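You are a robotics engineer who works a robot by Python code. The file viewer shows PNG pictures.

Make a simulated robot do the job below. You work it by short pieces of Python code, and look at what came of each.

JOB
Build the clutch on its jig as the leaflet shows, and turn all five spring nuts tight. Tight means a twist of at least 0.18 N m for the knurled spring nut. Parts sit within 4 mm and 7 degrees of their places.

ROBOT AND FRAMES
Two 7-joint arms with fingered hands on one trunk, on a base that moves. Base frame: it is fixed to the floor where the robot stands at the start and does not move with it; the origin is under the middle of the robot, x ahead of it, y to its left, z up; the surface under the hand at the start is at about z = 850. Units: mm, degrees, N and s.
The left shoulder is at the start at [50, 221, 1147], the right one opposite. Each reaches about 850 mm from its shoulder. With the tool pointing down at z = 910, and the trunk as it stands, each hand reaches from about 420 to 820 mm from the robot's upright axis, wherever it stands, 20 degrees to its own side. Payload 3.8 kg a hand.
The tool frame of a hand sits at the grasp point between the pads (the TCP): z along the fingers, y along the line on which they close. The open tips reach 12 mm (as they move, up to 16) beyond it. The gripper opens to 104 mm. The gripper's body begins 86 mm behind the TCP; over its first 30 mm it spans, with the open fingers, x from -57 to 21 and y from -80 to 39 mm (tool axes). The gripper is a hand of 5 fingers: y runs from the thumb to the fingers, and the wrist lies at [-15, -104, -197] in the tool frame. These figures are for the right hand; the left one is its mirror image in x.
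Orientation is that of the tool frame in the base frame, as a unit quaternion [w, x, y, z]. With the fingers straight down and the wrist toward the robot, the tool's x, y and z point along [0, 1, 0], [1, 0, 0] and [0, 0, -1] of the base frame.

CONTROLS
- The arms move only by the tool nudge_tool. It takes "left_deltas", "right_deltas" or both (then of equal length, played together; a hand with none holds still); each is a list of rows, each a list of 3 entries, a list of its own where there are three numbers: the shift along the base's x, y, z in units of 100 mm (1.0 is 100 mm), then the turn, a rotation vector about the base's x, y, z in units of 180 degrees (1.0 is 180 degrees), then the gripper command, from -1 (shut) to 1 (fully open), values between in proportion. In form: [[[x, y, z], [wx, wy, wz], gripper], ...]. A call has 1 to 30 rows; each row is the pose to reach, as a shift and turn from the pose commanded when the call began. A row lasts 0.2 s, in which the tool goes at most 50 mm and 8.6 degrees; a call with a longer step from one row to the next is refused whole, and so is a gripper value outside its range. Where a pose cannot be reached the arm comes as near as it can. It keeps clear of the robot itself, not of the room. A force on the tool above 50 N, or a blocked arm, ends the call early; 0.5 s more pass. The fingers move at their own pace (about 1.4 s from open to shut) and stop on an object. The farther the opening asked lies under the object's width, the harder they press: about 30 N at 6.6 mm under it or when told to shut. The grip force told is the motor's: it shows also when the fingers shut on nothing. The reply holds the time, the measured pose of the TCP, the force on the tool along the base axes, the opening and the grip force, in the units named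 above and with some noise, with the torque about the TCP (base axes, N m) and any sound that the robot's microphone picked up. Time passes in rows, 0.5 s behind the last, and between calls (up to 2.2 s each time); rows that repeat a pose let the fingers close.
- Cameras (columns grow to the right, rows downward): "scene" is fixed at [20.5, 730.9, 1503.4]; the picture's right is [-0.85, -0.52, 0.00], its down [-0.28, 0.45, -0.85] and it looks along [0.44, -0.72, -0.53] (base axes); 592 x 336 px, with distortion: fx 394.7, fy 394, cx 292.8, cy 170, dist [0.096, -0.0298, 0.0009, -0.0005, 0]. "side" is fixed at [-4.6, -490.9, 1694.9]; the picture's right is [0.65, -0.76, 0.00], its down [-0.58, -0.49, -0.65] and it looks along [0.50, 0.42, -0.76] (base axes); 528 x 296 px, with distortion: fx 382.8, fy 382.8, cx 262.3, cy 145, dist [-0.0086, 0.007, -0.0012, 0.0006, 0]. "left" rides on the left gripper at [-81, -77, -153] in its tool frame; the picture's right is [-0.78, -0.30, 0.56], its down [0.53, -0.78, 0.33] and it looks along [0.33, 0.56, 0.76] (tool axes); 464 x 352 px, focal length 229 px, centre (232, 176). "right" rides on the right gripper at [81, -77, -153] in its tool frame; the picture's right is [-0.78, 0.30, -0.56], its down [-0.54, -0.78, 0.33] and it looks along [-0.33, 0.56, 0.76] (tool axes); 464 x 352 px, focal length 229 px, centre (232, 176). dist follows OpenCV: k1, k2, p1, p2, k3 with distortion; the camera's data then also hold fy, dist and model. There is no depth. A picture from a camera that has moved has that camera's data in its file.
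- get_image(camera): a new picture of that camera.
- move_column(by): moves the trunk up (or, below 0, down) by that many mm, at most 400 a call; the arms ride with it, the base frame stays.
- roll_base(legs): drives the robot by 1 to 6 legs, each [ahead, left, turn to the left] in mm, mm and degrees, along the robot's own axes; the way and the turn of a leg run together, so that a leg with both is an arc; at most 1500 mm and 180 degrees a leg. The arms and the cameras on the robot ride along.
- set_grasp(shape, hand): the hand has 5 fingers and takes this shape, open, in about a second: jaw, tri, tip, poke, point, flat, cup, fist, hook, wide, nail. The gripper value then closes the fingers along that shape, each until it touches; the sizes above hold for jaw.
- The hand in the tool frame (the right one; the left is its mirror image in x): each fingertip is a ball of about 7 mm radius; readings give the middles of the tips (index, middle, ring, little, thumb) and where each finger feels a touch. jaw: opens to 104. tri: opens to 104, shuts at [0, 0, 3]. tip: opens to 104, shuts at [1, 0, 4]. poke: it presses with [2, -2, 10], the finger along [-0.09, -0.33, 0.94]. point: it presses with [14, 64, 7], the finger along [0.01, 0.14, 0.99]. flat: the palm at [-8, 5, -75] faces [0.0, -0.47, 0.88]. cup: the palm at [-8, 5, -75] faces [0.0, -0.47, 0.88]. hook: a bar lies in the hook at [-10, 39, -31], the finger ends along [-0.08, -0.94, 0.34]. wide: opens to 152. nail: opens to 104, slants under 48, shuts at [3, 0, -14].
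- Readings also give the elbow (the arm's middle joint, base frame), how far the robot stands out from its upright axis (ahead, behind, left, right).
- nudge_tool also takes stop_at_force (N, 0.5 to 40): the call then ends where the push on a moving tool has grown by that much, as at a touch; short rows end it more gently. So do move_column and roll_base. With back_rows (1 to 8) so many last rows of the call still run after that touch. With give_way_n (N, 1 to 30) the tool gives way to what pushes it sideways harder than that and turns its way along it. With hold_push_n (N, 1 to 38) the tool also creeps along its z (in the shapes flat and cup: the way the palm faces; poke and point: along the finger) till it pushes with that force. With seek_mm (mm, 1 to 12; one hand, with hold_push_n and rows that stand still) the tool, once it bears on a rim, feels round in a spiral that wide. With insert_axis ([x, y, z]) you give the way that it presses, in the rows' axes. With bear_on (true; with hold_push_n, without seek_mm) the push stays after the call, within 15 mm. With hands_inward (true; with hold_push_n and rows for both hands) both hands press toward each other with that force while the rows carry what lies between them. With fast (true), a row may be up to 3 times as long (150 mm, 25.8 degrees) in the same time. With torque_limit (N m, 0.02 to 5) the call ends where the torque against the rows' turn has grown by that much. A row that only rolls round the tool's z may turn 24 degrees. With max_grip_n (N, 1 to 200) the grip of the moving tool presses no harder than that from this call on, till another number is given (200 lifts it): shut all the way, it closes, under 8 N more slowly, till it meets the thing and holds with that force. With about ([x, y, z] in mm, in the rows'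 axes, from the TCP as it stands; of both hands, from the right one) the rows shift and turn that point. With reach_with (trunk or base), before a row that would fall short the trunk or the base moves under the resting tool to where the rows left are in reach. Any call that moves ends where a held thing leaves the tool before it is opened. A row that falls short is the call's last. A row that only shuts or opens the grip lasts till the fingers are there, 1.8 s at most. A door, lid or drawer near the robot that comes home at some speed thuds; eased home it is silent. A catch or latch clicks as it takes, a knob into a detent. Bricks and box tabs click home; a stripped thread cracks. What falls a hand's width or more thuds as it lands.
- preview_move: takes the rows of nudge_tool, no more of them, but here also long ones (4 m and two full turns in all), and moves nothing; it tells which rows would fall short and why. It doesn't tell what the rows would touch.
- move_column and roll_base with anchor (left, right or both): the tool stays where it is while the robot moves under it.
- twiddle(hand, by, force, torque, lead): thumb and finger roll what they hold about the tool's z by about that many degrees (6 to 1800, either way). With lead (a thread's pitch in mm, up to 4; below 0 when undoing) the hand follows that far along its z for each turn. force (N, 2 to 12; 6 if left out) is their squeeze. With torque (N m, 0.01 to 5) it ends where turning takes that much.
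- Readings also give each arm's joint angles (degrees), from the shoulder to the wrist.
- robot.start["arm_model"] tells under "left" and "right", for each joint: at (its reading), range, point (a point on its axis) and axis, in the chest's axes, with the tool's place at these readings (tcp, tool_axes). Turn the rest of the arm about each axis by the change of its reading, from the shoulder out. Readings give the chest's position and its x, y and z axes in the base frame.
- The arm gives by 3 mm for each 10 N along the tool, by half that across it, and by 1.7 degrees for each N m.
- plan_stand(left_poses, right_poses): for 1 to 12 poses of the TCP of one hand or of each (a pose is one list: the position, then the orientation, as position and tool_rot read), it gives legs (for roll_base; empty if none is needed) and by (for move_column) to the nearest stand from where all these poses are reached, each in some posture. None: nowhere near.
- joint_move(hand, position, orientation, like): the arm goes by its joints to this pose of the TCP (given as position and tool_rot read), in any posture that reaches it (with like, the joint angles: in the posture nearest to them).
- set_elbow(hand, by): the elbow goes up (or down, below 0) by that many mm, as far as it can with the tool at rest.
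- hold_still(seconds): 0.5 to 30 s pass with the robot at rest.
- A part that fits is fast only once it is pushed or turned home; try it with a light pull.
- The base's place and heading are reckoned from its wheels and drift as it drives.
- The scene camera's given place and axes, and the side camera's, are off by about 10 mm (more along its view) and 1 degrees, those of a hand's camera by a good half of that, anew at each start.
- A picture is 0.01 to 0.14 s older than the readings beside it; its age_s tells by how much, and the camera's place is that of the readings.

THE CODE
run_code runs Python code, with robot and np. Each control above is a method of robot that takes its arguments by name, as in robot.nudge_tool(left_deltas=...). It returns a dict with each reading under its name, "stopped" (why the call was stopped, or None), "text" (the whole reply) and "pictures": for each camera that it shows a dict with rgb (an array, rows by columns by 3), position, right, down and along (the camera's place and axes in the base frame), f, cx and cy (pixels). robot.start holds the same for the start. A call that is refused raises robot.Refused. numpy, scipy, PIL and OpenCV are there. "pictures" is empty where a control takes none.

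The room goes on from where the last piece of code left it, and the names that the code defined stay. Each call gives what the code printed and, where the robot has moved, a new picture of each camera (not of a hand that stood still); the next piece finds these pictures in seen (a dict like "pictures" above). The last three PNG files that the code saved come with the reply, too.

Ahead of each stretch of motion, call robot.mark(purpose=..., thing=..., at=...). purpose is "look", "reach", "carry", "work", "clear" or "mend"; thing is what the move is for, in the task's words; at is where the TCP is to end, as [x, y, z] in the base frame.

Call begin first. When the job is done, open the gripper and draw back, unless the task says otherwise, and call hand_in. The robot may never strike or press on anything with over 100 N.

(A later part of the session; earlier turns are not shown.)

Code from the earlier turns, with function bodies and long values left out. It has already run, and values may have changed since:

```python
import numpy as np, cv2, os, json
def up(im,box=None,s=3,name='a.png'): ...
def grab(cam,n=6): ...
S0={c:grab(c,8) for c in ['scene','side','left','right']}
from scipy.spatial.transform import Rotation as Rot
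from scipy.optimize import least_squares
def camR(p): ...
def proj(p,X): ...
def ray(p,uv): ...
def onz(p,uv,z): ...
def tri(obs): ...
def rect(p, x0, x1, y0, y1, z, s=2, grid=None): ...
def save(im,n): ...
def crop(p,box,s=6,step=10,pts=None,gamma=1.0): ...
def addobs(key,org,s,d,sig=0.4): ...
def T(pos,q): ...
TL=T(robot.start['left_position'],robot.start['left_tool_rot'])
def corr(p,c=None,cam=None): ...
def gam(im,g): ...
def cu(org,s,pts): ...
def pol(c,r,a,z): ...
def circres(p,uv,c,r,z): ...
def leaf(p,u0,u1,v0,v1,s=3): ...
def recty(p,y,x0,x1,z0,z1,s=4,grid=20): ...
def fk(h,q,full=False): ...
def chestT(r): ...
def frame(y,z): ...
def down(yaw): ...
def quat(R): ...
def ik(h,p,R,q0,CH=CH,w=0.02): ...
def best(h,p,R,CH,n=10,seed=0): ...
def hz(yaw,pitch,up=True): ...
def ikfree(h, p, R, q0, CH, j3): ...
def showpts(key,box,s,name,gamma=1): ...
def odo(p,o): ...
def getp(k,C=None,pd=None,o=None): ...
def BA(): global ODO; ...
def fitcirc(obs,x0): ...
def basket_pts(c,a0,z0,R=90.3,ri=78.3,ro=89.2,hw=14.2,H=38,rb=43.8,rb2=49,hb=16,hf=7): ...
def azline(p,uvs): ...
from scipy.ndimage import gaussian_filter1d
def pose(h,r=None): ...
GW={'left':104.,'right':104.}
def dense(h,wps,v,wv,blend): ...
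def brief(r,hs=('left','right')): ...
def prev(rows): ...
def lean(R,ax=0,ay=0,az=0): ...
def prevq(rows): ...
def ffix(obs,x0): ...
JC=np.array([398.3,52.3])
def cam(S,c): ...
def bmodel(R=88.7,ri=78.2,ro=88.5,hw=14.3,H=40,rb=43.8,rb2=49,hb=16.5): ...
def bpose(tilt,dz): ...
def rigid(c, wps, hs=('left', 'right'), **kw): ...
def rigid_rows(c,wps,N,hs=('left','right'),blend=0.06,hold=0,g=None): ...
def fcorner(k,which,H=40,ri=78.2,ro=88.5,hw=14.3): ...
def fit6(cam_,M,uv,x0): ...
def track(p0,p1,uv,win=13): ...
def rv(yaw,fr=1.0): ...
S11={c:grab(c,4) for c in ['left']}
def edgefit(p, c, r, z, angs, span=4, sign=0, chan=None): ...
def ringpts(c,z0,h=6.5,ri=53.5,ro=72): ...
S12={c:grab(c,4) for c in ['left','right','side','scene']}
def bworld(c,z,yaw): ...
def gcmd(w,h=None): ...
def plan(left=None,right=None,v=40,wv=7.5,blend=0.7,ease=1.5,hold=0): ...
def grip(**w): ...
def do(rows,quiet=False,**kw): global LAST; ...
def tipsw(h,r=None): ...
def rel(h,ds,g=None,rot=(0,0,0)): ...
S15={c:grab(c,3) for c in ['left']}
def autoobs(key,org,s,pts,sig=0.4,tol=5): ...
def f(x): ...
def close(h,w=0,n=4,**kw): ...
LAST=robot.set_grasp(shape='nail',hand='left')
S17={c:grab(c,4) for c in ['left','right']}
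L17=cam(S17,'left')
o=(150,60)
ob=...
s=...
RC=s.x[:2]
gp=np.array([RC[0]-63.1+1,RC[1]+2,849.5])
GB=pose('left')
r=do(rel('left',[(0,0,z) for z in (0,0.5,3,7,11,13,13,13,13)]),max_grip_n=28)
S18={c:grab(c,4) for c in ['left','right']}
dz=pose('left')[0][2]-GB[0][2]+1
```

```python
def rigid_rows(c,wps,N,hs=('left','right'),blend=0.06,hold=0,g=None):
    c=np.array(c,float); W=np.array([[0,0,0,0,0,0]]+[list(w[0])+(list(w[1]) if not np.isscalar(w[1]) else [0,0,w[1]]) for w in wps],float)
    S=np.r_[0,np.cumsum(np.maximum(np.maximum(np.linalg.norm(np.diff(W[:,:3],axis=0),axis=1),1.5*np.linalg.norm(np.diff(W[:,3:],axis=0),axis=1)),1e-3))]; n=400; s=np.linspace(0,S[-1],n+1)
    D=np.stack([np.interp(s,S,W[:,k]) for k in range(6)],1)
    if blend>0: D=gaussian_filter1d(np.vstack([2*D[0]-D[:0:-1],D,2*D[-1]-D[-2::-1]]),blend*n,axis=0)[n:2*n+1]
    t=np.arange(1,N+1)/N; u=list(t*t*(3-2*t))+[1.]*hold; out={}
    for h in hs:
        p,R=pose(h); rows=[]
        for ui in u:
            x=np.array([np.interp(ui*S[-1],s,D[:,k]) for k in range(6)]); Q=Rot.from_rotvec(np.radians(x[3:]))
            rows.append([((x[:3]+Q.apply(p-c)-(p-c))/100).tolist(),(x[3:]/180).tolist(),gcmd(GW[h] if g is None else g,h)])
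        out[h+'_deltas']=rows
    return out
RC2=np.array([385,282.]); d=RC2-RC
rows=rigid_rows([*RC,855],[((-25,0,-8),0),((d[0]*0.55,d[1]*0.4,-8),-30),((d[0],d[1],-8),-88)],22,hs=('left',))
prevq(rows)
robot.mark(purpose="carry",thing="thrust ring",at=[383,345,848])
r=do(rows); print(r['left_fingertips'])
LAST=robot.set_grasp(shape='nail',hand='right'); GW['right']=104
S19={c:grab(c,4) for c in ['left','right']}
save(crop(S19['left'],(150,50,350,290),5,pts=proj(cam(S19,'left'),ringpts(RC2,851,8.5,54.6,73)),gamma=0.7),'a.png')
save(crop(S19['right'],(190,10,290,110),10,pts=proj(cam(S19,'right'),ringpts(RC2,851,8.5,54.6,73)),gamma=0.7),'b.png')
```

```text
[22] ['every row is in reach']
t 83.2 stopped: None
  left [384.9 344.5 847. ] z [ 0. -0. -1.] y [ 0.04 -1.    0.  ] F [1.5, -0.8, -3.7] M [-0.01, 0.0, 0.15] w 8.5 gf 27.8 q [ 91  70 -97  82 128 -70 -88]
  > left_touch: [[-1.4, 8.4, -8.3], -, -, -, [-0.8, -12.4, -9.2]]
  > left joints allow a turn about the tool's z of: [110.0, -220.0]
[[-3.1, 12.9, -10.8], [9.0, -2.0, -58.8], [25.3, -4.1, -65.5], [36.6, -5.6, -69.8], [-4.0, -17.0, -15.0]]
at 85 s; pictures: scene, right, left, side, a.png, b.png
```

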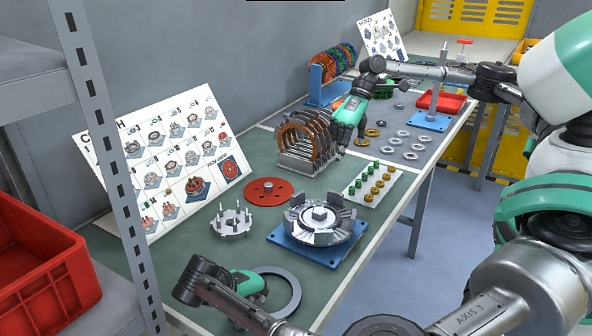

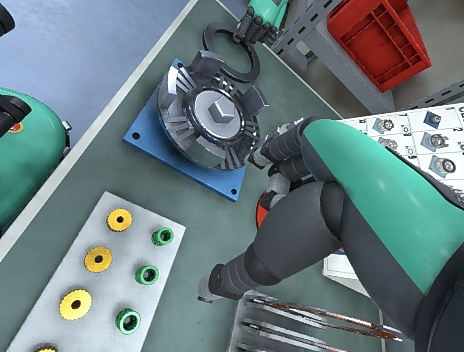

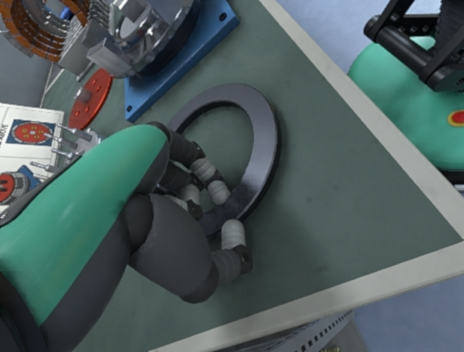

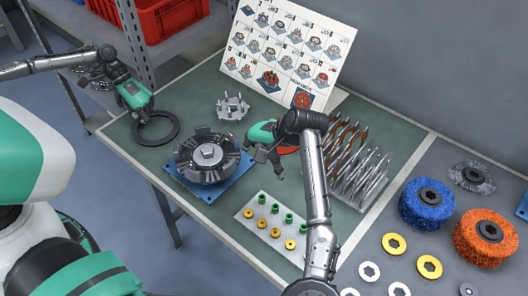

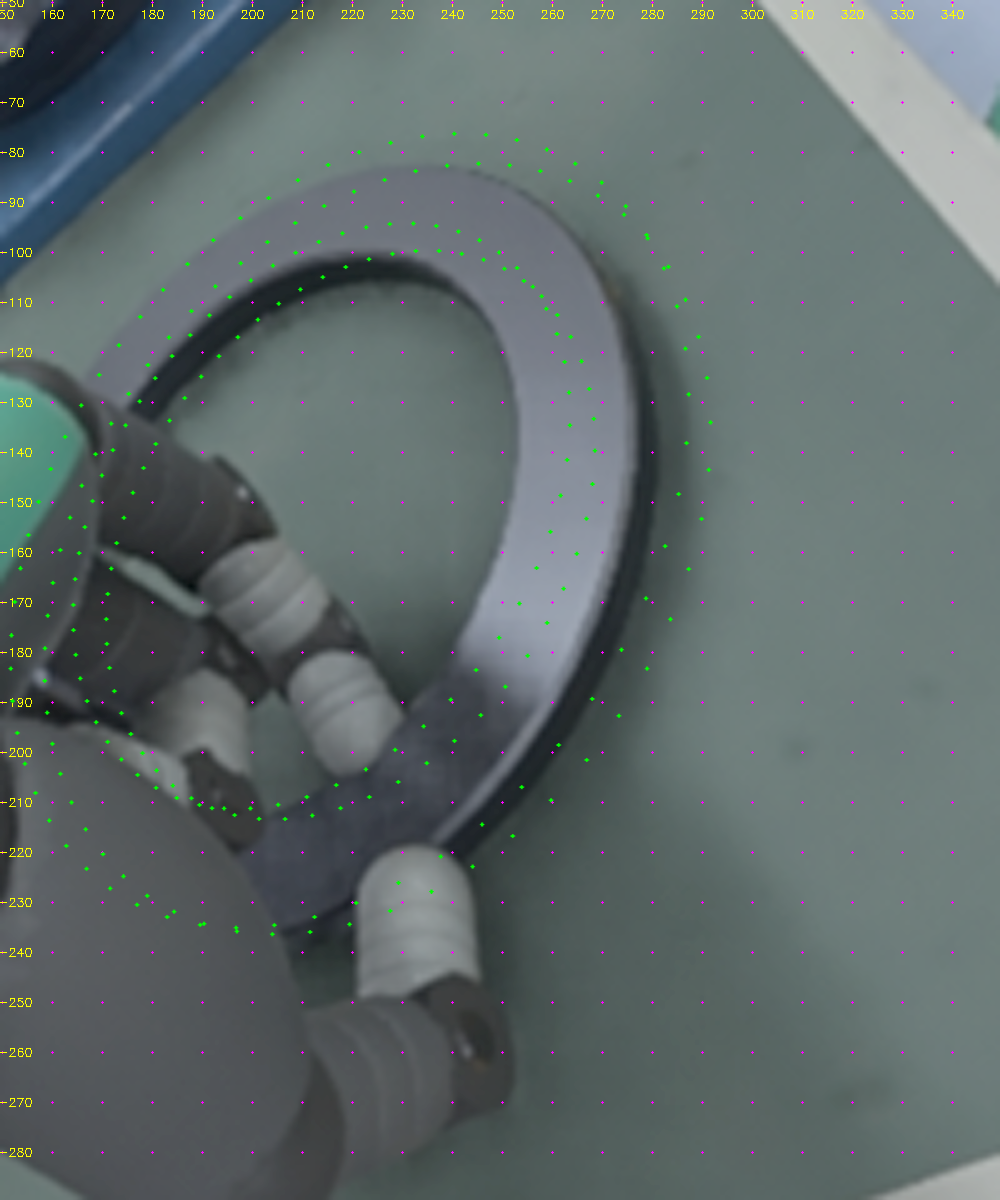

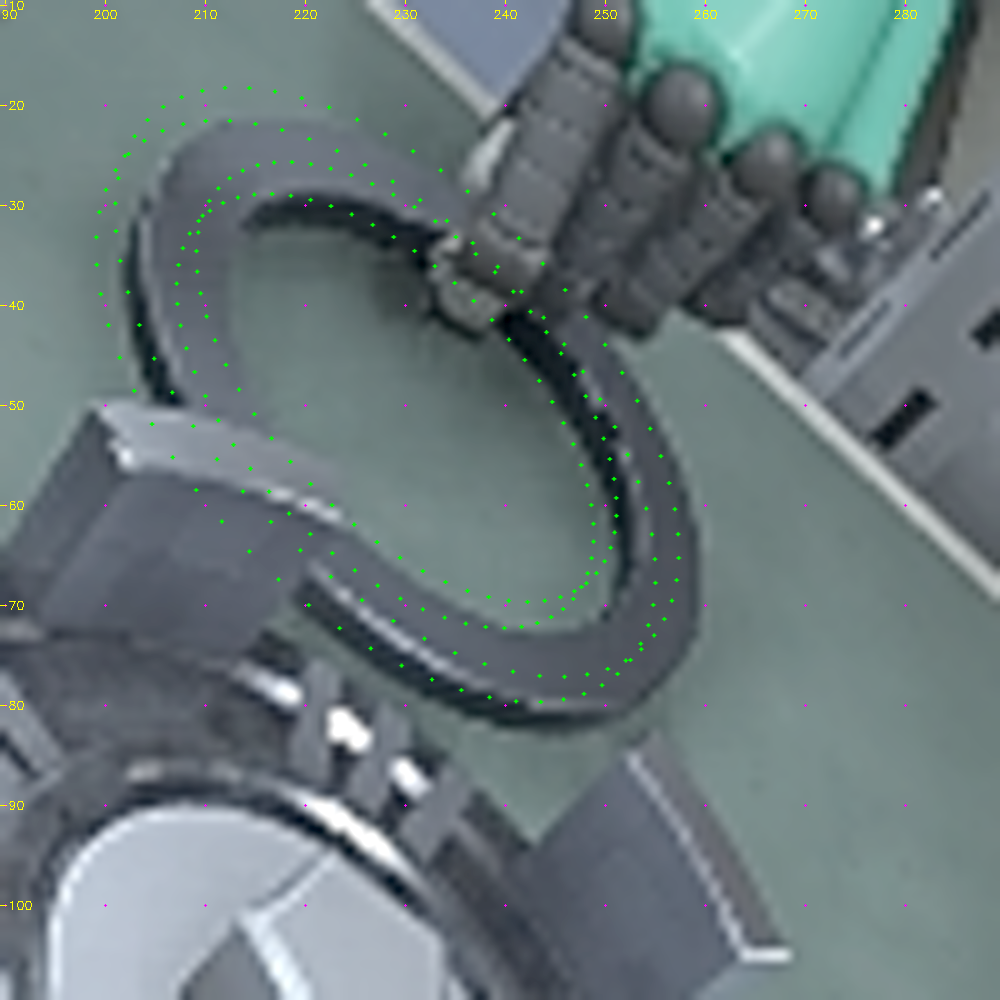

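```python
def circ3(p,uv,c,n,h):
    d=ray(p,uv); t=((c+h*n-p['position'])@n)/(d@n); Y=p['position']+d*t[:,None]-(c+h*n); return np.linalg.norm(Y,axis=1)
def nrm(a,b): return Rot.from_rotvec(np.radians([a,b,0])).apply([0,0,1])
def fitring(ob,x0,ro=72.8,ri=54.6,th=8.5,prior=None):
    def f(x):
        r=[circ3(p,uv,x[:3],nrm(x[3],x[4]),th*top)-(ri if i else ro) for p,uv,i,top in ob]
        if prior is not None: r.append((x-np.array(x0))/np.array(prior))
        return np.concatenate(r)
    s=least_squares(f,x0); return s.x,np.round(s.fun,1)
L19=cam(S19,'left'); R19=cam(S19,'right'); o=(150,50); o2=(190,10)
ob=[(L19,cu(o,5,[(120,325),(250,215),(430,165),(550,210)]),0,1),(L19,cu(o,5,[(657,450),(625,640),(550,770),(470,855)]),0,0),(L19,cu(o,5,[(519,450),(490,600),(430,695)]),1,1),(L19,cu(o,5,[(170,410),(270,312),(380,281)]),1,0),(L19,cu(o,5,[(140,395),(260,285),(380,257)]),1,1),
(R19,cu(o2,10,[(160,165),(260,118),(380,150),(670,450),(698,570),(680,665)]),0,1),(R19,cu(o2,10,[(123,280),(145,380),(360,650),(470,715),(560,730)]),0,0),(R19,cu(o2,10,[(228,300),(400,560),(540,632)]),1,1)]
x,res=fitring(ob,[396,283,852,0,0]); print(x,res); RC2=x[:2]
tl=tipsw('left'); m=(tl[0]+tl[4])/2; aL=np.degrees(np.arctan2(m[1]-RC2[1],m[0]-RC2[0])); print(m,aL,np.hypot(*(m[:2]-RC2)))
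aR=aL+173; Rn=down(aR-180); gp=pol(RC2,63.7,aR,850)-Rn@[2.2,-1,0]
robot.mark(purpose="reach",thing="thrust ring",at=[float(v) for v in gp])
rows=plan(right=[(gp+[0,-40,130],Rn,27),(gp+[0,0,70],Rn,27,30),(gp+[0,0,12],Rn,27,20)],blend=0.5)
prevq(rows)
r=do(rows); print(tipsw('right'),r['right_fingertips'])
S20={c:grab(c,3) for c in ['left','right']}
save(np.hstack([crop(S20['right'],(150,50,330,290),4,pts=proj(cam(S20,'right'),np.vstack([ringpts(RC2,851,8.5,54.6,73),tipsw('right')])),gamma=0.7),crop(S20['left'],(150,20,320,260),4,gamma=0.7)]),'a.png')
```

```text
[393.23 281.43 850.11  -0.2    0.19] [ 2.4  0.7 -0.1 -0.1 -0.5  0.4  0.1 -0.  -1.1 -0.  -0.5 -1.1  0.6 -0.8 -1.9 -0.9 -1.   1.5  0.6 -0.1  0.5 -0.7  0.9  1.3  1.1 -0.   1.1  0.3 -0.1 -2.   0.6]
[381.29 346.74 860.59] 100.36724133039833 66.39568267011481
[15] ['every row is in reach']
t 89.0 stopped: None
  right [401.5 219.2 862.3] z [ 0. -0. -1.] y [-0.06  1.   -0.  ] F [0.7, 0.0, 0.7] M [0.0, 0.0, -0.03] w 27.5 gf 0.1 q [ 87  -8 -89  51 104 -56 -42]
  > left_touch: [[-0.1, 7.4, -6.8], -, -, -, [1.3, -11.4, -10.1]]
  > right joints allow a turn about the tool's z of: [110.0, -20.0]
[[397.2  240.74 876.31]
 [410.53 215.72 909.22]
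 [426.27 213.9  917.32]
 [437.75 212.91 923.53]
 [400.93 198.69 877.58]] [[3.0, 21.7, -14.1], [-8.8, -4.2, -46.9], [-24.4, -7.0, -55.0], [-35.8, -8.7, -61.2], [1.8, -20.5, -15.2]]
at 89 s; pictures: scene, right, side, a.png
```

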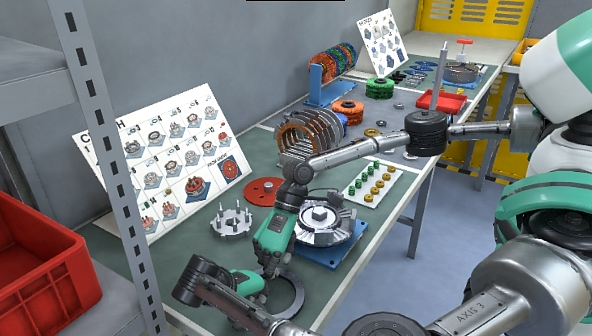

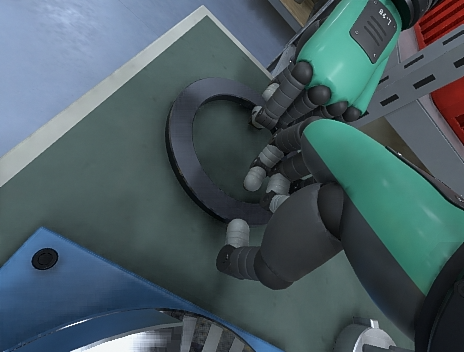

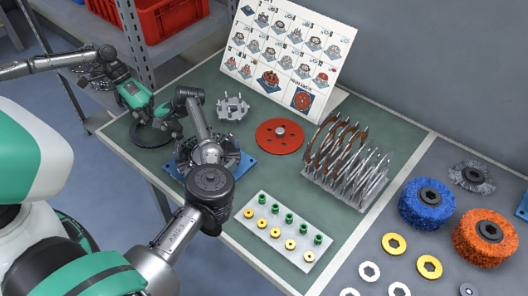

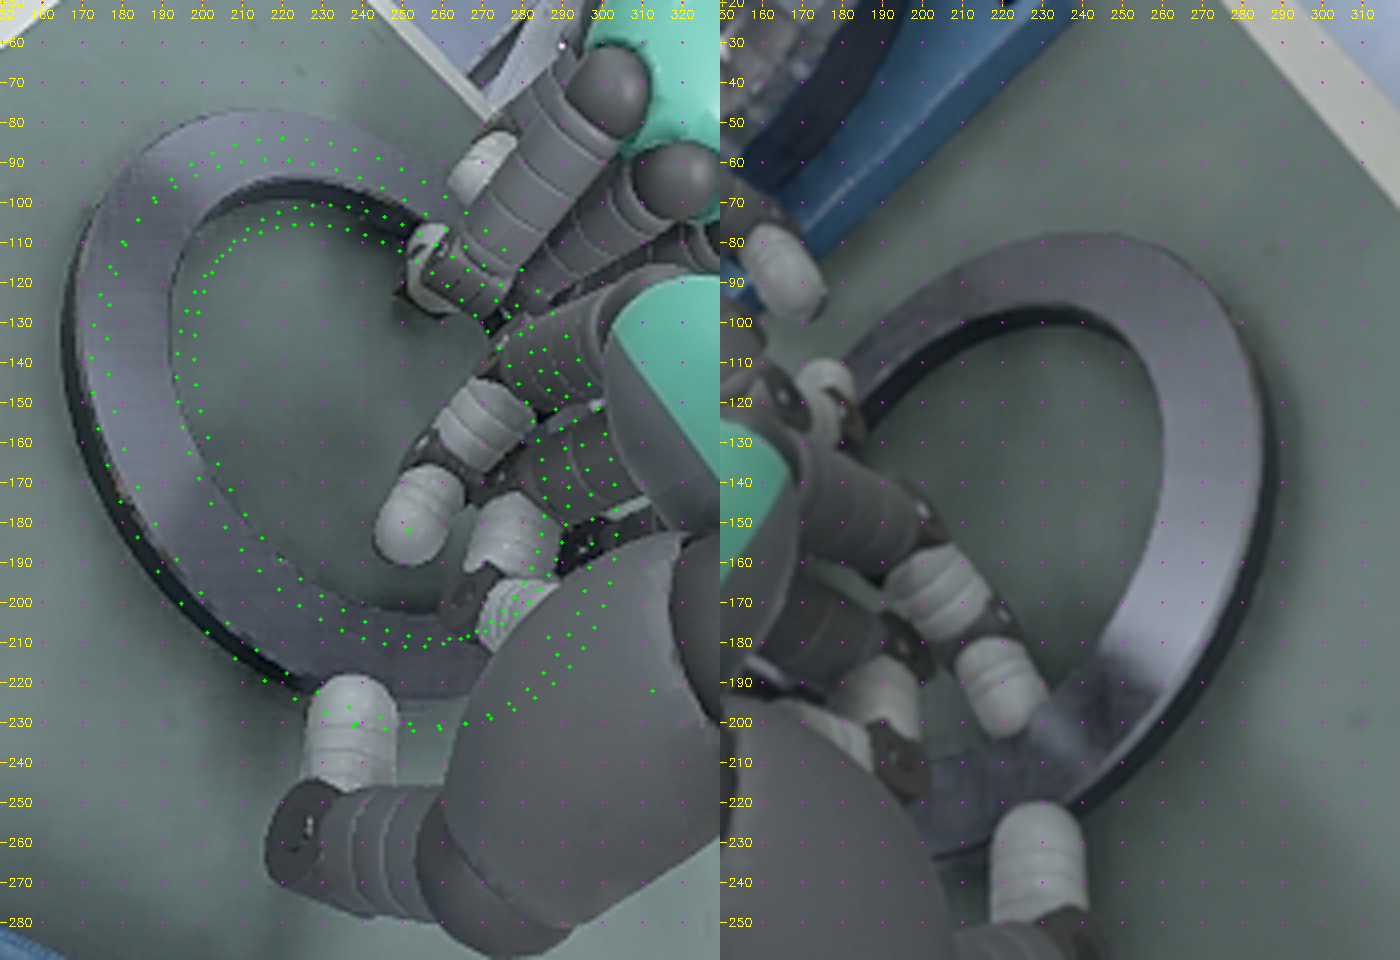

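```python
brief(LAST); print(LAST['robot x, y, heading'],LAST['chest position'])
R20=cam(S20,'right'); L20=cam(S20,'left'); o=(150,50); o2=(150,20)
ob=[(R20,cu(o,4,[(110,190),(170,130),(255,109),(350,130),(430,180)]),0,1),(R20,cu(o,4,[(61,330),(85,470),(160,590),(280,685)]),0,0),(R20,cu(o,4,[(169,300),(200,440),(280,555),(400,613)]),1,1),(R20,cu(o,4,[(240,205),(320,198),(400,228)]),1,0),(R20,cu(o,4,[(230,190),(300,175),(400,207)]),1,1)]
x,res=fitring(ob,[390,283,851,0,0],prior=[1e3,1e3,0.7,1,1]); print(x,res)
ob2=[(L20,cu(o2,4,[(160,340),(250,265),(370,232),(470,255)]),0,1),(L20,cu(o2,4,[(558,480),(520,640),(430,760)]),0,0),(L20,cu(o2,4,[(445,440),(420,570),(370,665)]),1,1),(L20,cu(o2,4,[(170,400),(250,345),(340,322)]),1,0)]
print(fitring(ob2,[390,283,851,0,0],prior=[1e3,1e3,0.7,1,1]))
RC2=x[:2]; tl=tipsw('left'); m=(tl[0]+tl[4])/2; aL=np.degrees(np.arctan2(m[1]-RC2[1],m[0]-RC2[0])); print(m,aL,np.hypot(*(m[:2]-RC2)))
tr=tipsw('right'); m=(tr[0]+tr[4])/2; print(m,np.degrees(np.arctan2(m[1]-RC2[1],m[0]-RC2[0]))%360,np.hypot(*(m[:2]-RC2)))
```

```text
t 89.0 stopped: None
  left [384.9 344.4 847.1] z [ 0. -0. -1.] y [ 0.04 -1.    0.  ] F [0.8, -0.2, -2.8] M [-0.08, -0.04, 0.13] w 8.6 gf 28.1 q [ 90  70 -97  82 128 -70 -88]
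  right [401.5 219.2 862.3] z [ 0. -0. -1.] y [-0.06  1.   -0.  ] F [0.7, 0.0, 0.7] M [0.0, 0.0, -0.03] w 27.5 gf 0.1 q [ 87  -8 -89  51 104 -56 -42]
  > left_touch: [[-0.1, 7.4, -6.8], -, -, -, [1.3, -11.4, -10.1]]
  > right joints allow a turn about the tool's z of: [110.0, -20.0]
[-99.2, -2.8, -0.2] [-86.9, 0.1, 1152.0]
[385.03 282.8  851.43   0.39   0.49] [-0.2  0.1 -0.1 -0.8 -2.2  0.3  1.   0.9  1.4 -0.3 -1.8 -0.5  0.1 -0.6  0.8  3.2  0.8  0.3  0.1 -0.  -0.   0.6  0.4  0.5]
(array([385.2 , 280.96, 850.93,   0.86,   0.11]), array([-4.5, -0.8, -0.2,  1.4, -0.4,  0.8,  0.1, -1. , -0.7,  0.9,  4.1,  1.3,  0.4, -0. , -0. , -0.1,  0.9,  0.1]))
[382.27 346.01 859.39] 92.50280710532827 63.26943156872179
[399.07 219.71 876.95] 282.54475384826475 64.62604841005889
at 89 s; pictures: none, as the robot has not moved
```

```python
RC2=np.array([385.1,282.2]); d=pol(RC2,63.7,280,0)[:2]-m[:2]
r=do(rel('right',[(d[0]*u,d[1]*u,-z) for u,z in((0.6,5),(1,11),(1,15),(1,16))],g=27))
r=do(rel('right',[(0,0,0)]*4),hold_push_n=3); print(tipsw('right')[[0,4]])
r=close('right',0,8,max_grip_n=15,hold_push_n=3); print(tipsw('right')[[0,4]],r['right_fingertips'])
```

```text
t 90.0 stopped: None
  right [397.3 219.6 845.7] z [ 0. -0. -1.] y [-0.06  1.   -0.  ] F [0.5, -0.2, 0.0] M [-0.03, 0.02, -0.01] w 27.5 gf 0.1 q [ 85  -8 -90  51 103 -54 -42]
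  > left_touch: [[-0.8, 8.3, -7.1], -, -, -, [1.0, -11.4, -10.0]]
  > right joints allow a turn about the tool's z of: [110.0, -20.0]
t 91.3 stopped: None
  right [397.2 218.9 843.1] z [ 0.  0. -1.] y [-0.06  1.   -0.  ] F [-0.3, -0.1, 4.1] M [0.04, 0.05, -0.01] w 27.6 gf 0.1 q [ 85  -8 -90  51 102 -54 -43]
  > left_mean force: [0.45, 0.0, -2.73]
  > left_touch: [[-0.3, 8.0, -7.0], -, -, -, [1.0, -10.6, -9.8]]
  > right_mean force: [0.64, 0.04, 1.24]
  > right_touch: [[6.3, 15.8, -7.5], -, -, -, -]
  > right joints allow a turn about the tool's z of: [110.0, -20.0]
[[394.12 238.76 856.9 ]
 [396.56 198.33 858.3 ]]
t 93.4 stopped: None
  right [396.5 218.7 843.7] z [ 0.  0. -1.] y [-0.06  1.    0.  ] F [-1.7, -0.1, 4.4] M [0.09, 0.03, 0.07] w 12.7 gf 14.8 q [ 85  -8 -89  51 103 -54 -43]
  > left_mean force: [0.43, -0.03, -3.43]
  > left_touch: [[-0.1, 7.8, -6.9], -, -, -, [0.9, -11.4, -9.9]]
  > right_mean force: [0.19, 1.38, 3.44]
  > right_touch: [[-0.9, 7.7, -8.8], -, -, -, [3.1, -11.6, -13.4]]
  > right joints allow a turn about the tool's z of: [110.0, -20.0]
[[392.56 231.77 856.7 ]
 [395.26 202.09 858.5 ]] [[3.1, 13.3, -13.0], [-8.9, -4.1, -55.5], [-25.0, -6.4, -64.2], [-36.8, -7.2, -69.0], [2.3, -16.5, -14.8]]
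at 93 s; pictures: scene, right, side
```

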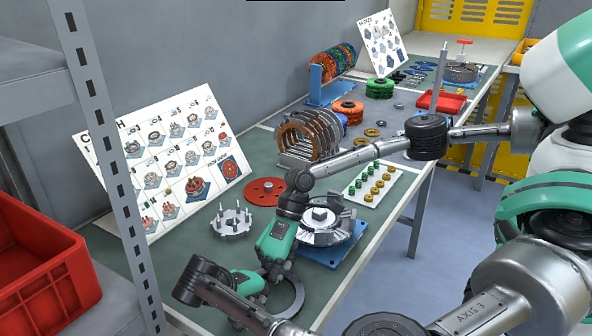

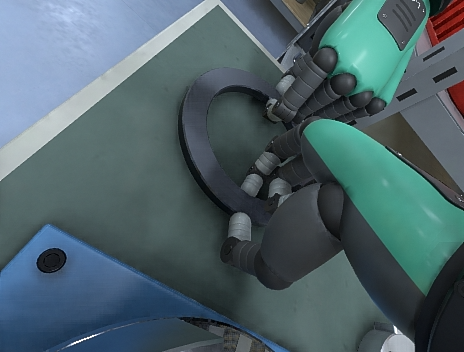

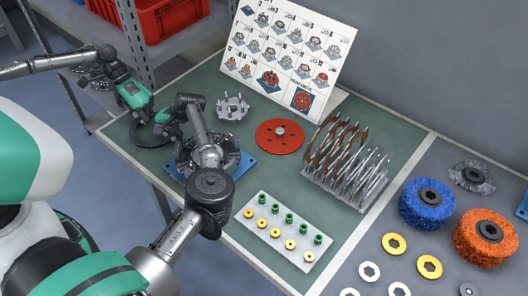

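```python
robot.mark(purpose="carry",thing="thrust ring",at=[422,-8,905])
rows={**rel('left',[(0,0,z) for z in (0,2,7,14,19,20,20,20)]),**rel('right',[(0,0,z) for z in (1,4,9,16,21,22,22,22)])}
r=do(rows,max_grip_n=25)
S21={c:grab(c,3) for c in ['left','right']}
RP=ringpts(RC2,871,8.5,54.6,73)
save(np.hstack([crop(S21['right'],(150,50,330,290),4,pts=proj(cam(S21,'right'),RP),gamma=0.7),crop(S21['left'],(150,50,320,290),4,pts=proj(cam(S21,'left'),RP),gamma=0.7)]),'a.png')
```

```text
t 95.1 stopped: None
  left [385.5 343.7 869.3] z [ 0.  0. -1.] y [ 0.03 -1.    0.  ] F [-0.4, -0.7, -4.8] M [0.01, -0.04, -0.05] w 8.5 gf 25.5 q [ 92  71 -96  83 127 -73 -86]
  right [397.7 219.1 864.2] z [ 0.  0. -1.] y [-0.06  1.    0.  ] F [-0.8, 0.5, -2.5] M [0.12, -0.01, 0.07] w 10.9 gf 24.5 q [ 87  -7 -88  53 102 -56 -41]
  > left_mean force: [0.6, -0.48, -4.02]
  > left_touch: [[-0.4, 8.5, -8.2], -, -, -, [0.1, -11.1, -9.9]]
  > right_mean force: [-0.87, 0.26, -1.8]
  > right_touch: [[-1.4, 8.5, -7.9], -, -, -, [3.2, -10.6, -12.6]]
  > left joints allow a turn about the tool's z of: [110.0, -220.0]
  > right joints allow a turn about the tool's z of: [110.0, -20.0]
at 95 s; pictures: scene, right, left, side, a.png
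```

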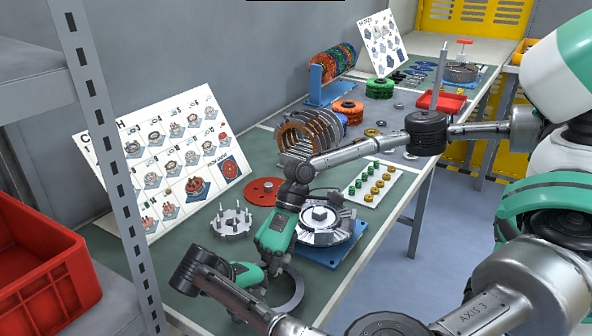

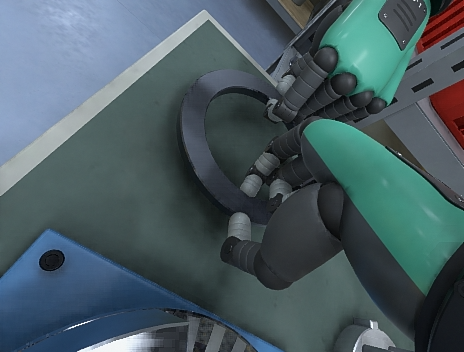

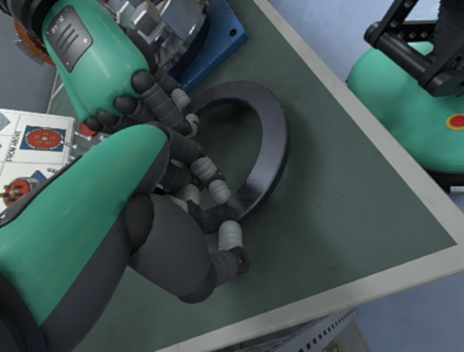

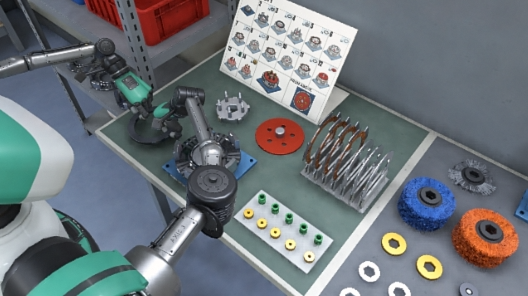

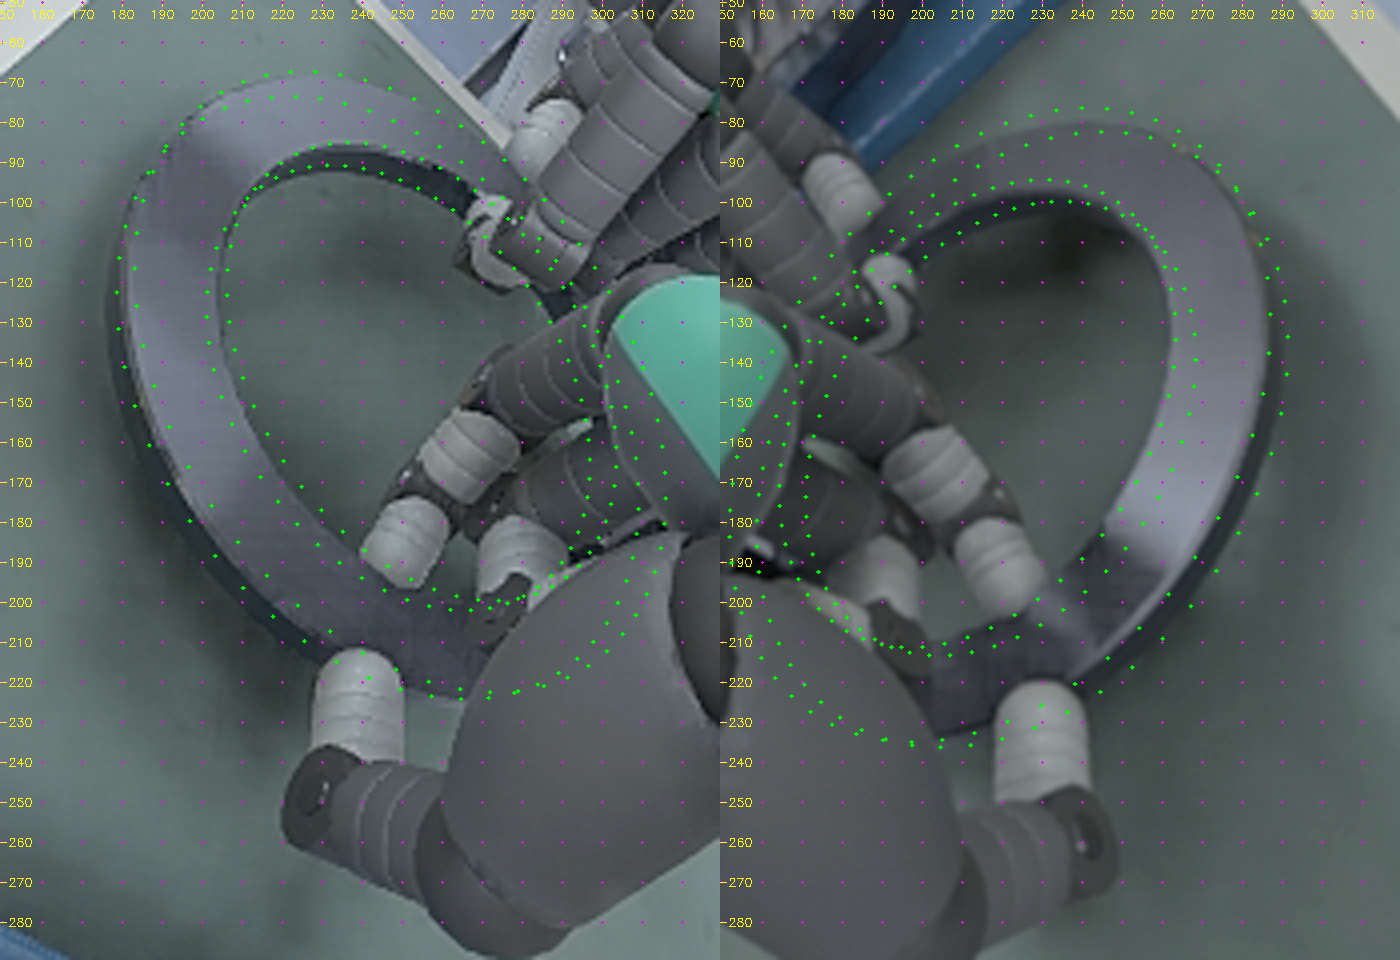

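```python
JC=np.array([398.8,52.3]); c0=np.array([385.3,282,871.]); d=np.r_[JC,936]-c0
rv_=np.degrees((Rot.from_euler('z',11,degrees=True)*Rot.from_euler('x',-1.5,degrees=True)).as_rotvec())
rows=rigid_rows(c0,[((0,0,35),rv_*0.1),((3,-30,74),rv_*0.3),((d[0],d[1]+30,74),rv_),(d,rv_)],16)
prevq(rows); r=do(rows)
S22={c:grab(c,3) for c in ['left','right']}
RP=ringpts(JC,936,8.5,54.6,73); JP=pol(JC,18.4,54+72*np.arange(5),923)
save(np.hstack([crop(S22['right'],(150,50,330,290),4,pts=proj(cam(S22,'right'),np.vstack([RP,JP])),gamma=0.7),crop(S22['left'],(150,50,320,290),4,pts=proj(cam(S22,'left'),np.vstack([RP,JP])),gamma=0.7)]),'a.png')
print(tipsw('left')[[0,4]],tipsw('right')[[0,4]])
```

```text
[16, 16] ['every row is in reach']
t 98.7 stopped: None
  left [385.6 112.5 931.1] z [ 0.   -0.02 -1.  ] y [ 0.22 -0.97  0.02] F [-0.3, -0.3, -4.6] M [0.01, 0.02, -0.12] w 8.5 gf 25.1 q [101  56 -97 105 112 -53 -37]
  right [422.7  -8.5 931.1] z [ 0.   -0.02 -1.  ] y [-0.25  0.97 -0.02] F [0.2, 0.7, -2.6] M [0.12, 0.01, 0.14] w 10.5 gf 24.6 q [ 89  27 -80  76 111 -75 -59]
  > left_touch: [[0.0, 7.7, -7.4], -, -, -, [-0.2, -12.3, -9.7]]
  > right_touch: [[-0.9, 8.3, -8.3], -, -, -, [3.1, -11.2, -11.9]]
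  > left joints allow a turn about the tool's z of: [150.0, -180.0]
  > right joints allow a turn about the tool's z of: [230.0, -70.0]
[[385.6  100.22 941.87]
 [379.45 129.24 944.63]] [[416.3    3.24 942.82]
 [424.78 -23.85 945.24]]
at 99 s; pictures: scene, right, left, side, a.png
```

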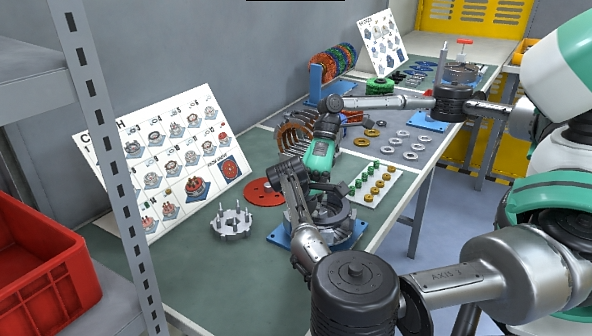

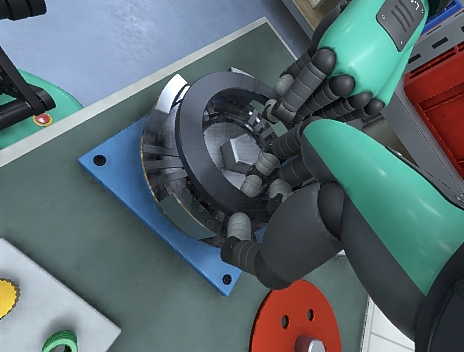

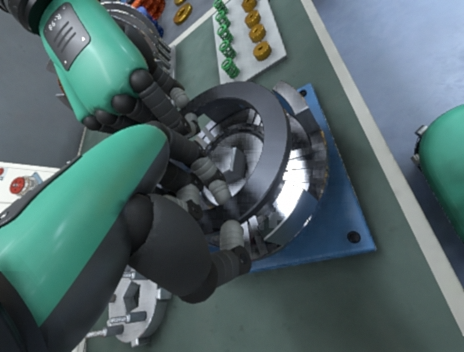

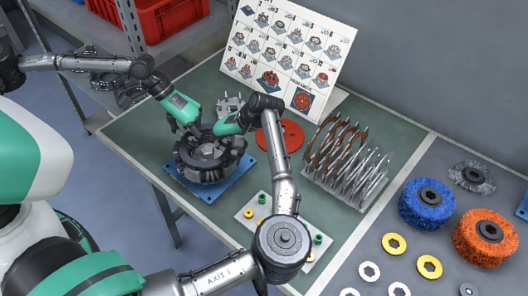

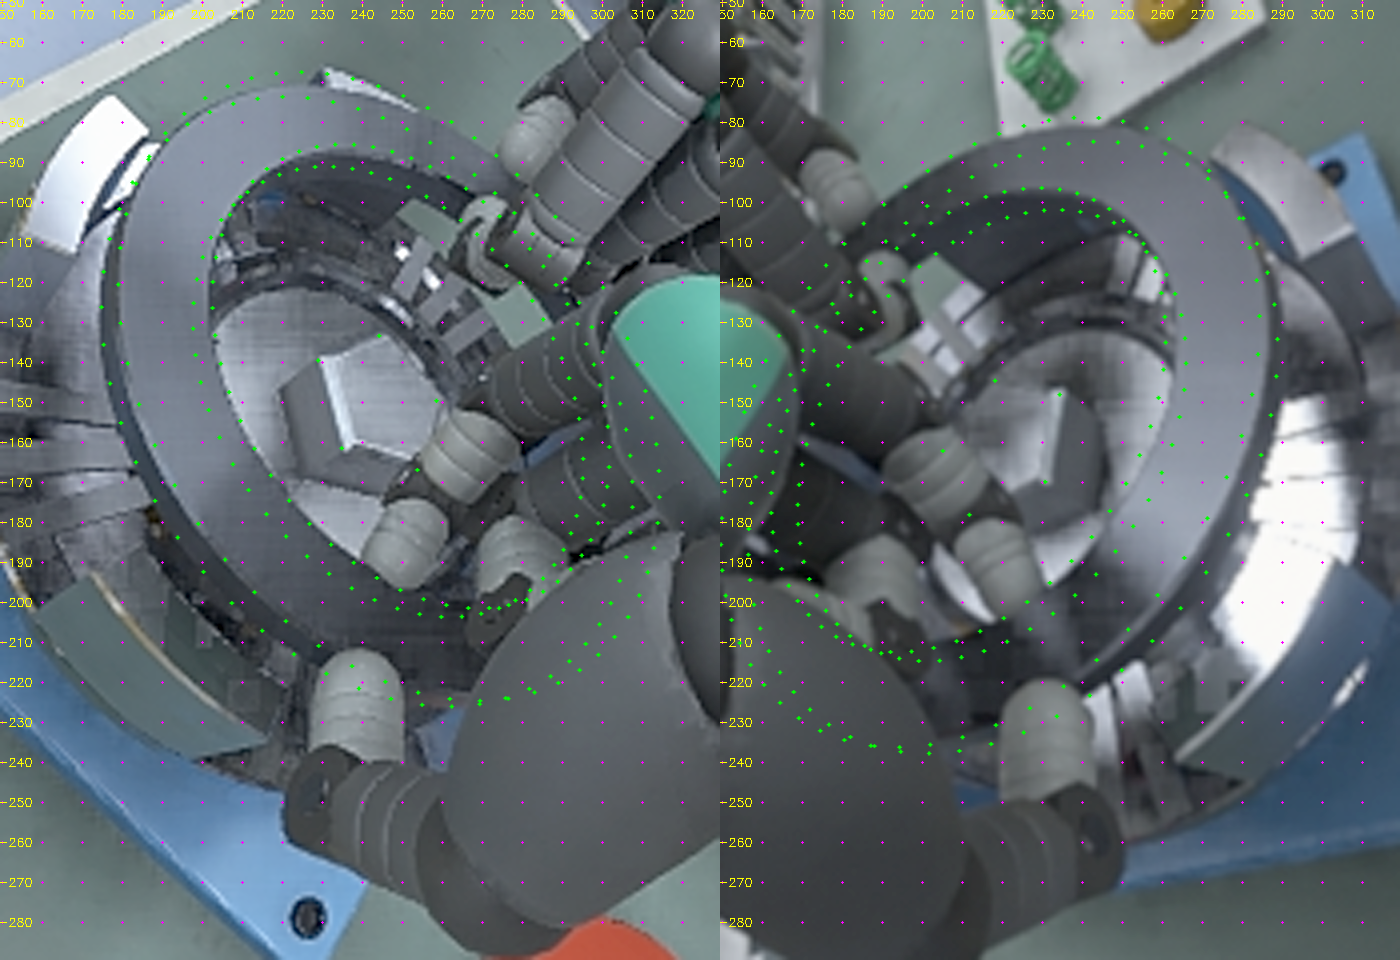

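```python
p0={h:pose(h)[0] for h in('left','right')}
rows=rigid_rows([*JC,936],[((0,0,-8),2),((0,0,-38),2)],10,blend=0.03)
r=do(rows,stop_at_force=2.5); print({h:pose(h)[0]-p0[h] for h in p0})
```

```text
t 101.0 stopped: stopped in row 9 (left hand): the force on the tool changed by as much as was asked; the commanded pose now lies on the row's line, as far along as the tool got
  left [384.1 112.3 902.6] z [ 0.   -0.02 -1.  ] y [ 0.26 -0.97  0.02] F [-0.4, -0.3, -3.7] M [0.02, 0.02, -0.07] w 8.6 gf 24.8 q [ 98  57 -98 106 109 -49 -35]
  right [425.4  -7.4 901.9] z [ 0.01 -0.02 -1.  ] y [-0.28  0.96 -0.02] F [-1.6, 0.5, -0.1] M [0.14, 0.02, 0.08] w 10.5 gf 25.5 q [ 87  25 -81  74 111 -74 -63]
  > left_touch: [[0.2, 8.0, -6.9], -, -, -, [-1.2, -12.3, -8.3]]
  > right_touch: [[0.0, 8.0, -8.0], -, -, -, [2.7, -10.8, -12.2]]
  > left joints allow a turn about the tool's z of: [150.0, -180.0]
  > right joints allow a turn about the tool's z of: [230.0, -70.0]
  > stopped in row 9 (left hand): the force on the tool changed by as much as was asked; the commanded pose now lies on the row's line, as far along as the tool got
{'left': array([ -1.5,  -0.2, -28.5]), 'right': array([  2.7,   1.1, -29.2])}
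at 101 s; pictures: scene, right, left, side
```

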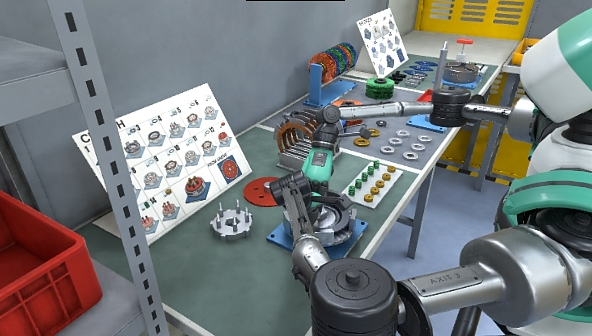

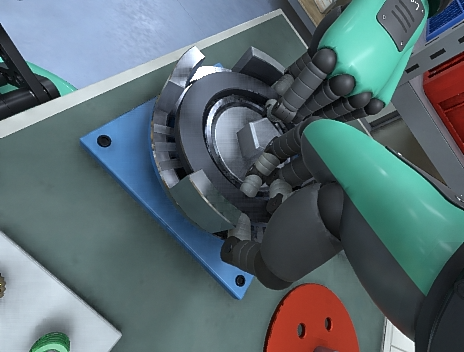

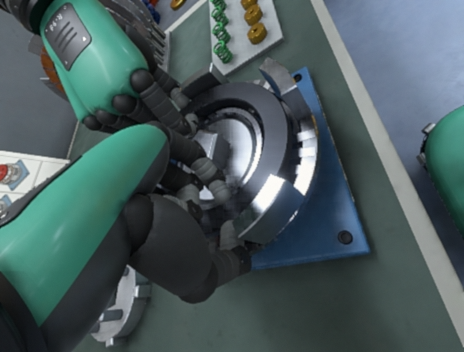

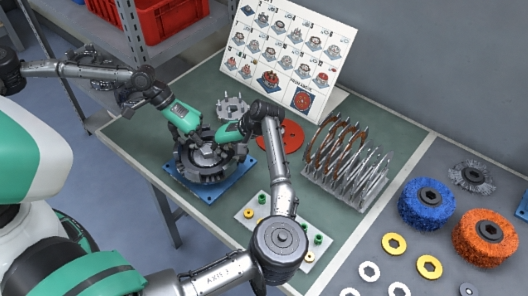

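```python
robot.mark(purpose="clear",thing="thrust ring",at=[422,-8,950])
rows={h+'_deltas':[[[0,0,z/100],[0,0,0],gcmd(25,h)] for z in (0.5,1,1.5,2,2,2)] for h in('left','right')}
r=do(rows,max_grip_n=200)
S23={c:grab(c,3) for c in ['left','right']}
RP=ringpts(JC,894,8.5,54.6,73)
save(np.hstack([crop(S23['right'],(140,40,320,280),4,pts=proj(cam(S23,'right'),RP),gamma=0.7),crop(S23['left'],(160,40,330,280),4,pts=proj(cam(S23,'left'),RP),gamma=0.7)]),'a.png')
```

```text
t 103.1 stopped: None
  left [384.7 111.2 904.1] z [ 0.   -0.03 -1.  ] y [ 0.26 -0.97  0.03] F [0.1, -0.8, -0.5] M [-0.01, 0.02, 0.01] w 25.0 gf 0.0 q [ 98  57 -98 106 109 -49 -35]
  right [424.8  -7.  902.6] z [ 0.01 -0.02 -1.  ] y [-0.28  0.96 -0.02] F [1.2, -0.3, 0.7] M [0.03, 0.01, -0.02] w 24.8 gf 0.2 q [ 87  25 -81  74 111 -74 -63]
  > left_mean force: [0.13, -0.2, 0.23]
  > right_mean force: [0.1, -0.32, -0.1]
  > left joints allow a turn about the tool's z of: [150.0, -180.0]
  > right joints allow a turn about the tool's z of: [230.0, -70.0]
at 103 s; pictures: scene, right, left, side, a.png
```

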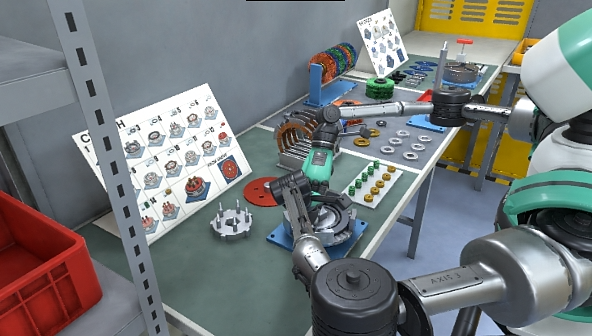

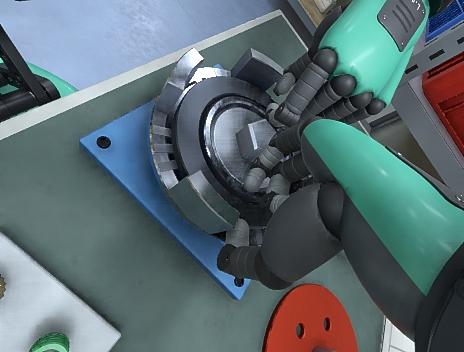

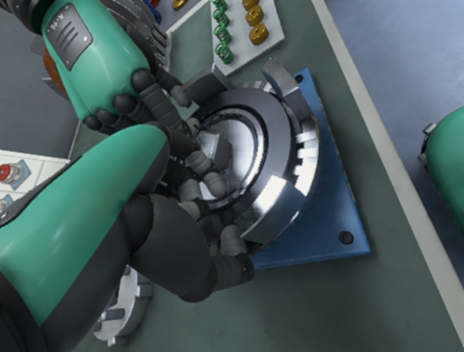

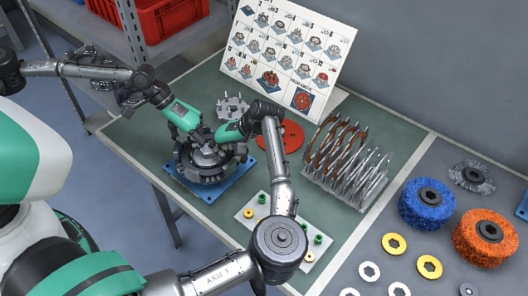

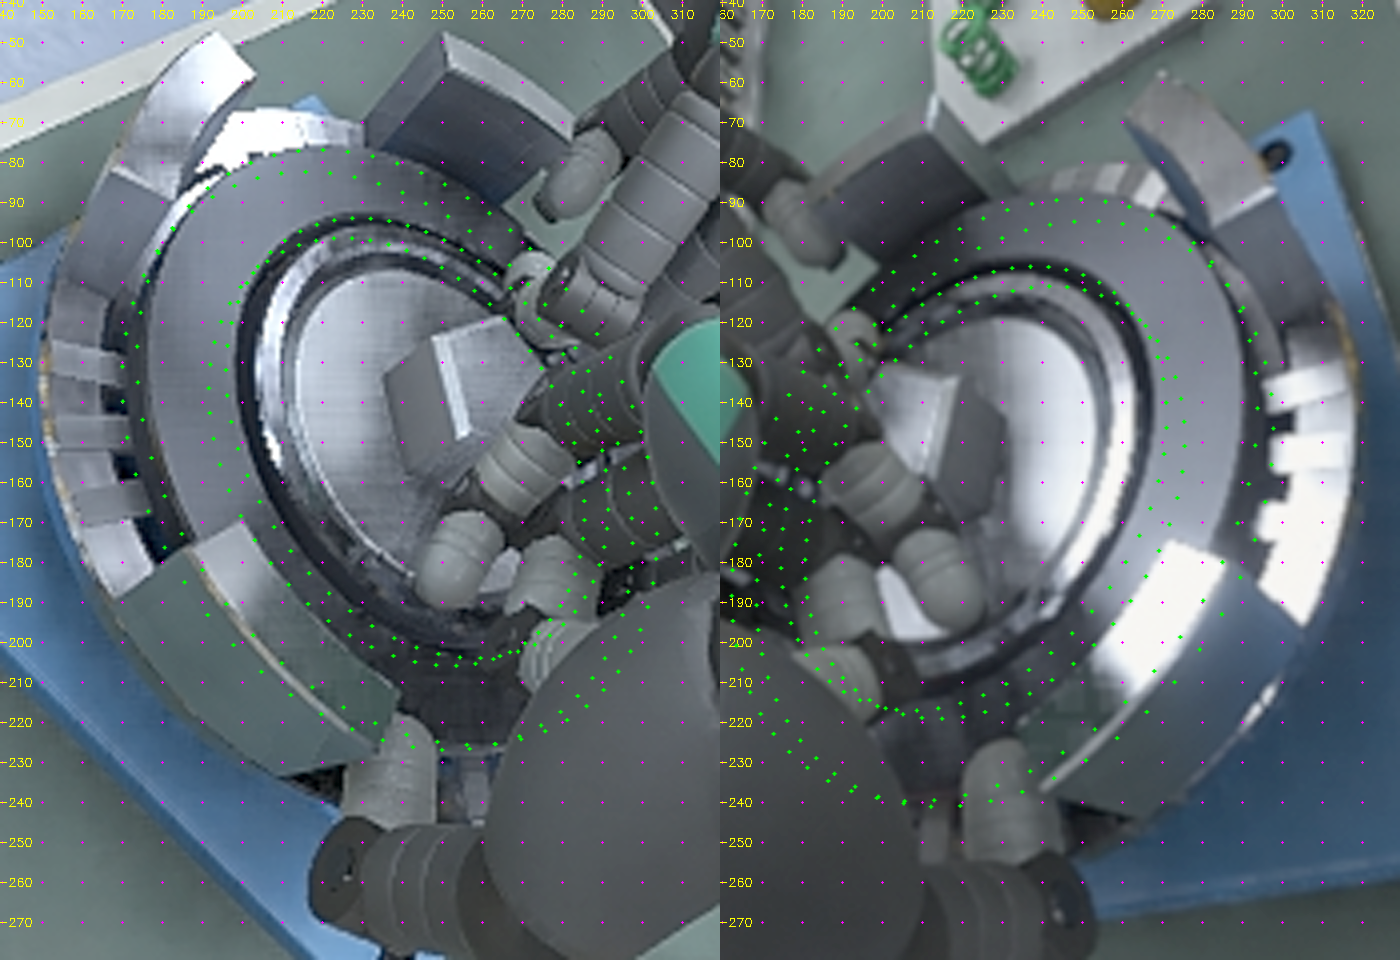

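```python
sd=getp('side0'); sc=getp('scene0')
for n,a,b in(('MP',(254,110.5),(238.5,42.5)),('IP',(257,122),(236,54.5)),('tip',(260.9,131.5),(234.1,62.5))):
    X,e=tri([(sc,np.array(a)),(sd,np.array(b))]); print(n,(X-TL[:3,3])@TL[:3,:3],e)
def hubpts(c,z0,a0,H=19,R=50,lw=5.5,lr=56,sr=38,sd_=6,h1=20,h2=40,pr=21.5):
    P=[pol(c,R,np.arange(0,360,4),z0+H),pol(c,R,np.arange(0,360,8),z0),pol(c,pr,a0+72*np.arange(5),z0+H)]
    for k in range(5):
        a=np.radians(a0+36+72*k); u=np.array([np.cos(a),np.sin(a),0]); v=np.array([-u[1],u[0],0]); C=np.array([c[0],c[1],z0])
        P.append([C+u*lr+v*lw*s+[0,0,h] for s in(-1,1) for h in(0,H)])
        s_=pol(c,sr,a0+72*k,0); P.append(pol(s_,sd_,np.arange(0,360,45),z0+H)); P.append([[s_[0],s_[1],z0+H+h1],[s_[0],s_[1],z0+H+h2]])
    return np.vstack(P)
HP=hubpts((596,151),850.5,-2)
L0=getp('left0')
save(np.hstack([crop(S15['left'],(310,0,464,115),5,pts=proj(cam(S15,'left'),HP)),crop(S0['left'],(240,220,330,335),5,pts=proj(L0,HP))]),'a.png')
save(np.hstack([crop(S11['left'],(245,15,335,110),7,pts=proj(cam(S11,'left'),HP)),crop(S12['left'],(360,30,464,196),4,pts=proj(cam(S12,'left'),HP))[:664].repeat(1,0)[:665] if False else np.pad(crop(S12['left'],(360,30,464,196),4,pts=proj(cam(S12,'left'),HP)),((0,1),(0,0),(0,0)))]),'b.png')
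```

```text
MP [ -2.44 -39.96 -47.1 ] [array([-0.38, -0.52]), array([-0.19,  0.57])]
IP [ -1.56 -49.21 -18.97] [array([0.22, 0.28]), array([ 0.11, -0.31])]
tip [ -1.42 -58.45   1.8 ] [array([-0.12, -0.15]), array([-0.06,  0.17])]
at 103 s; pictures: a.png, b.png
```

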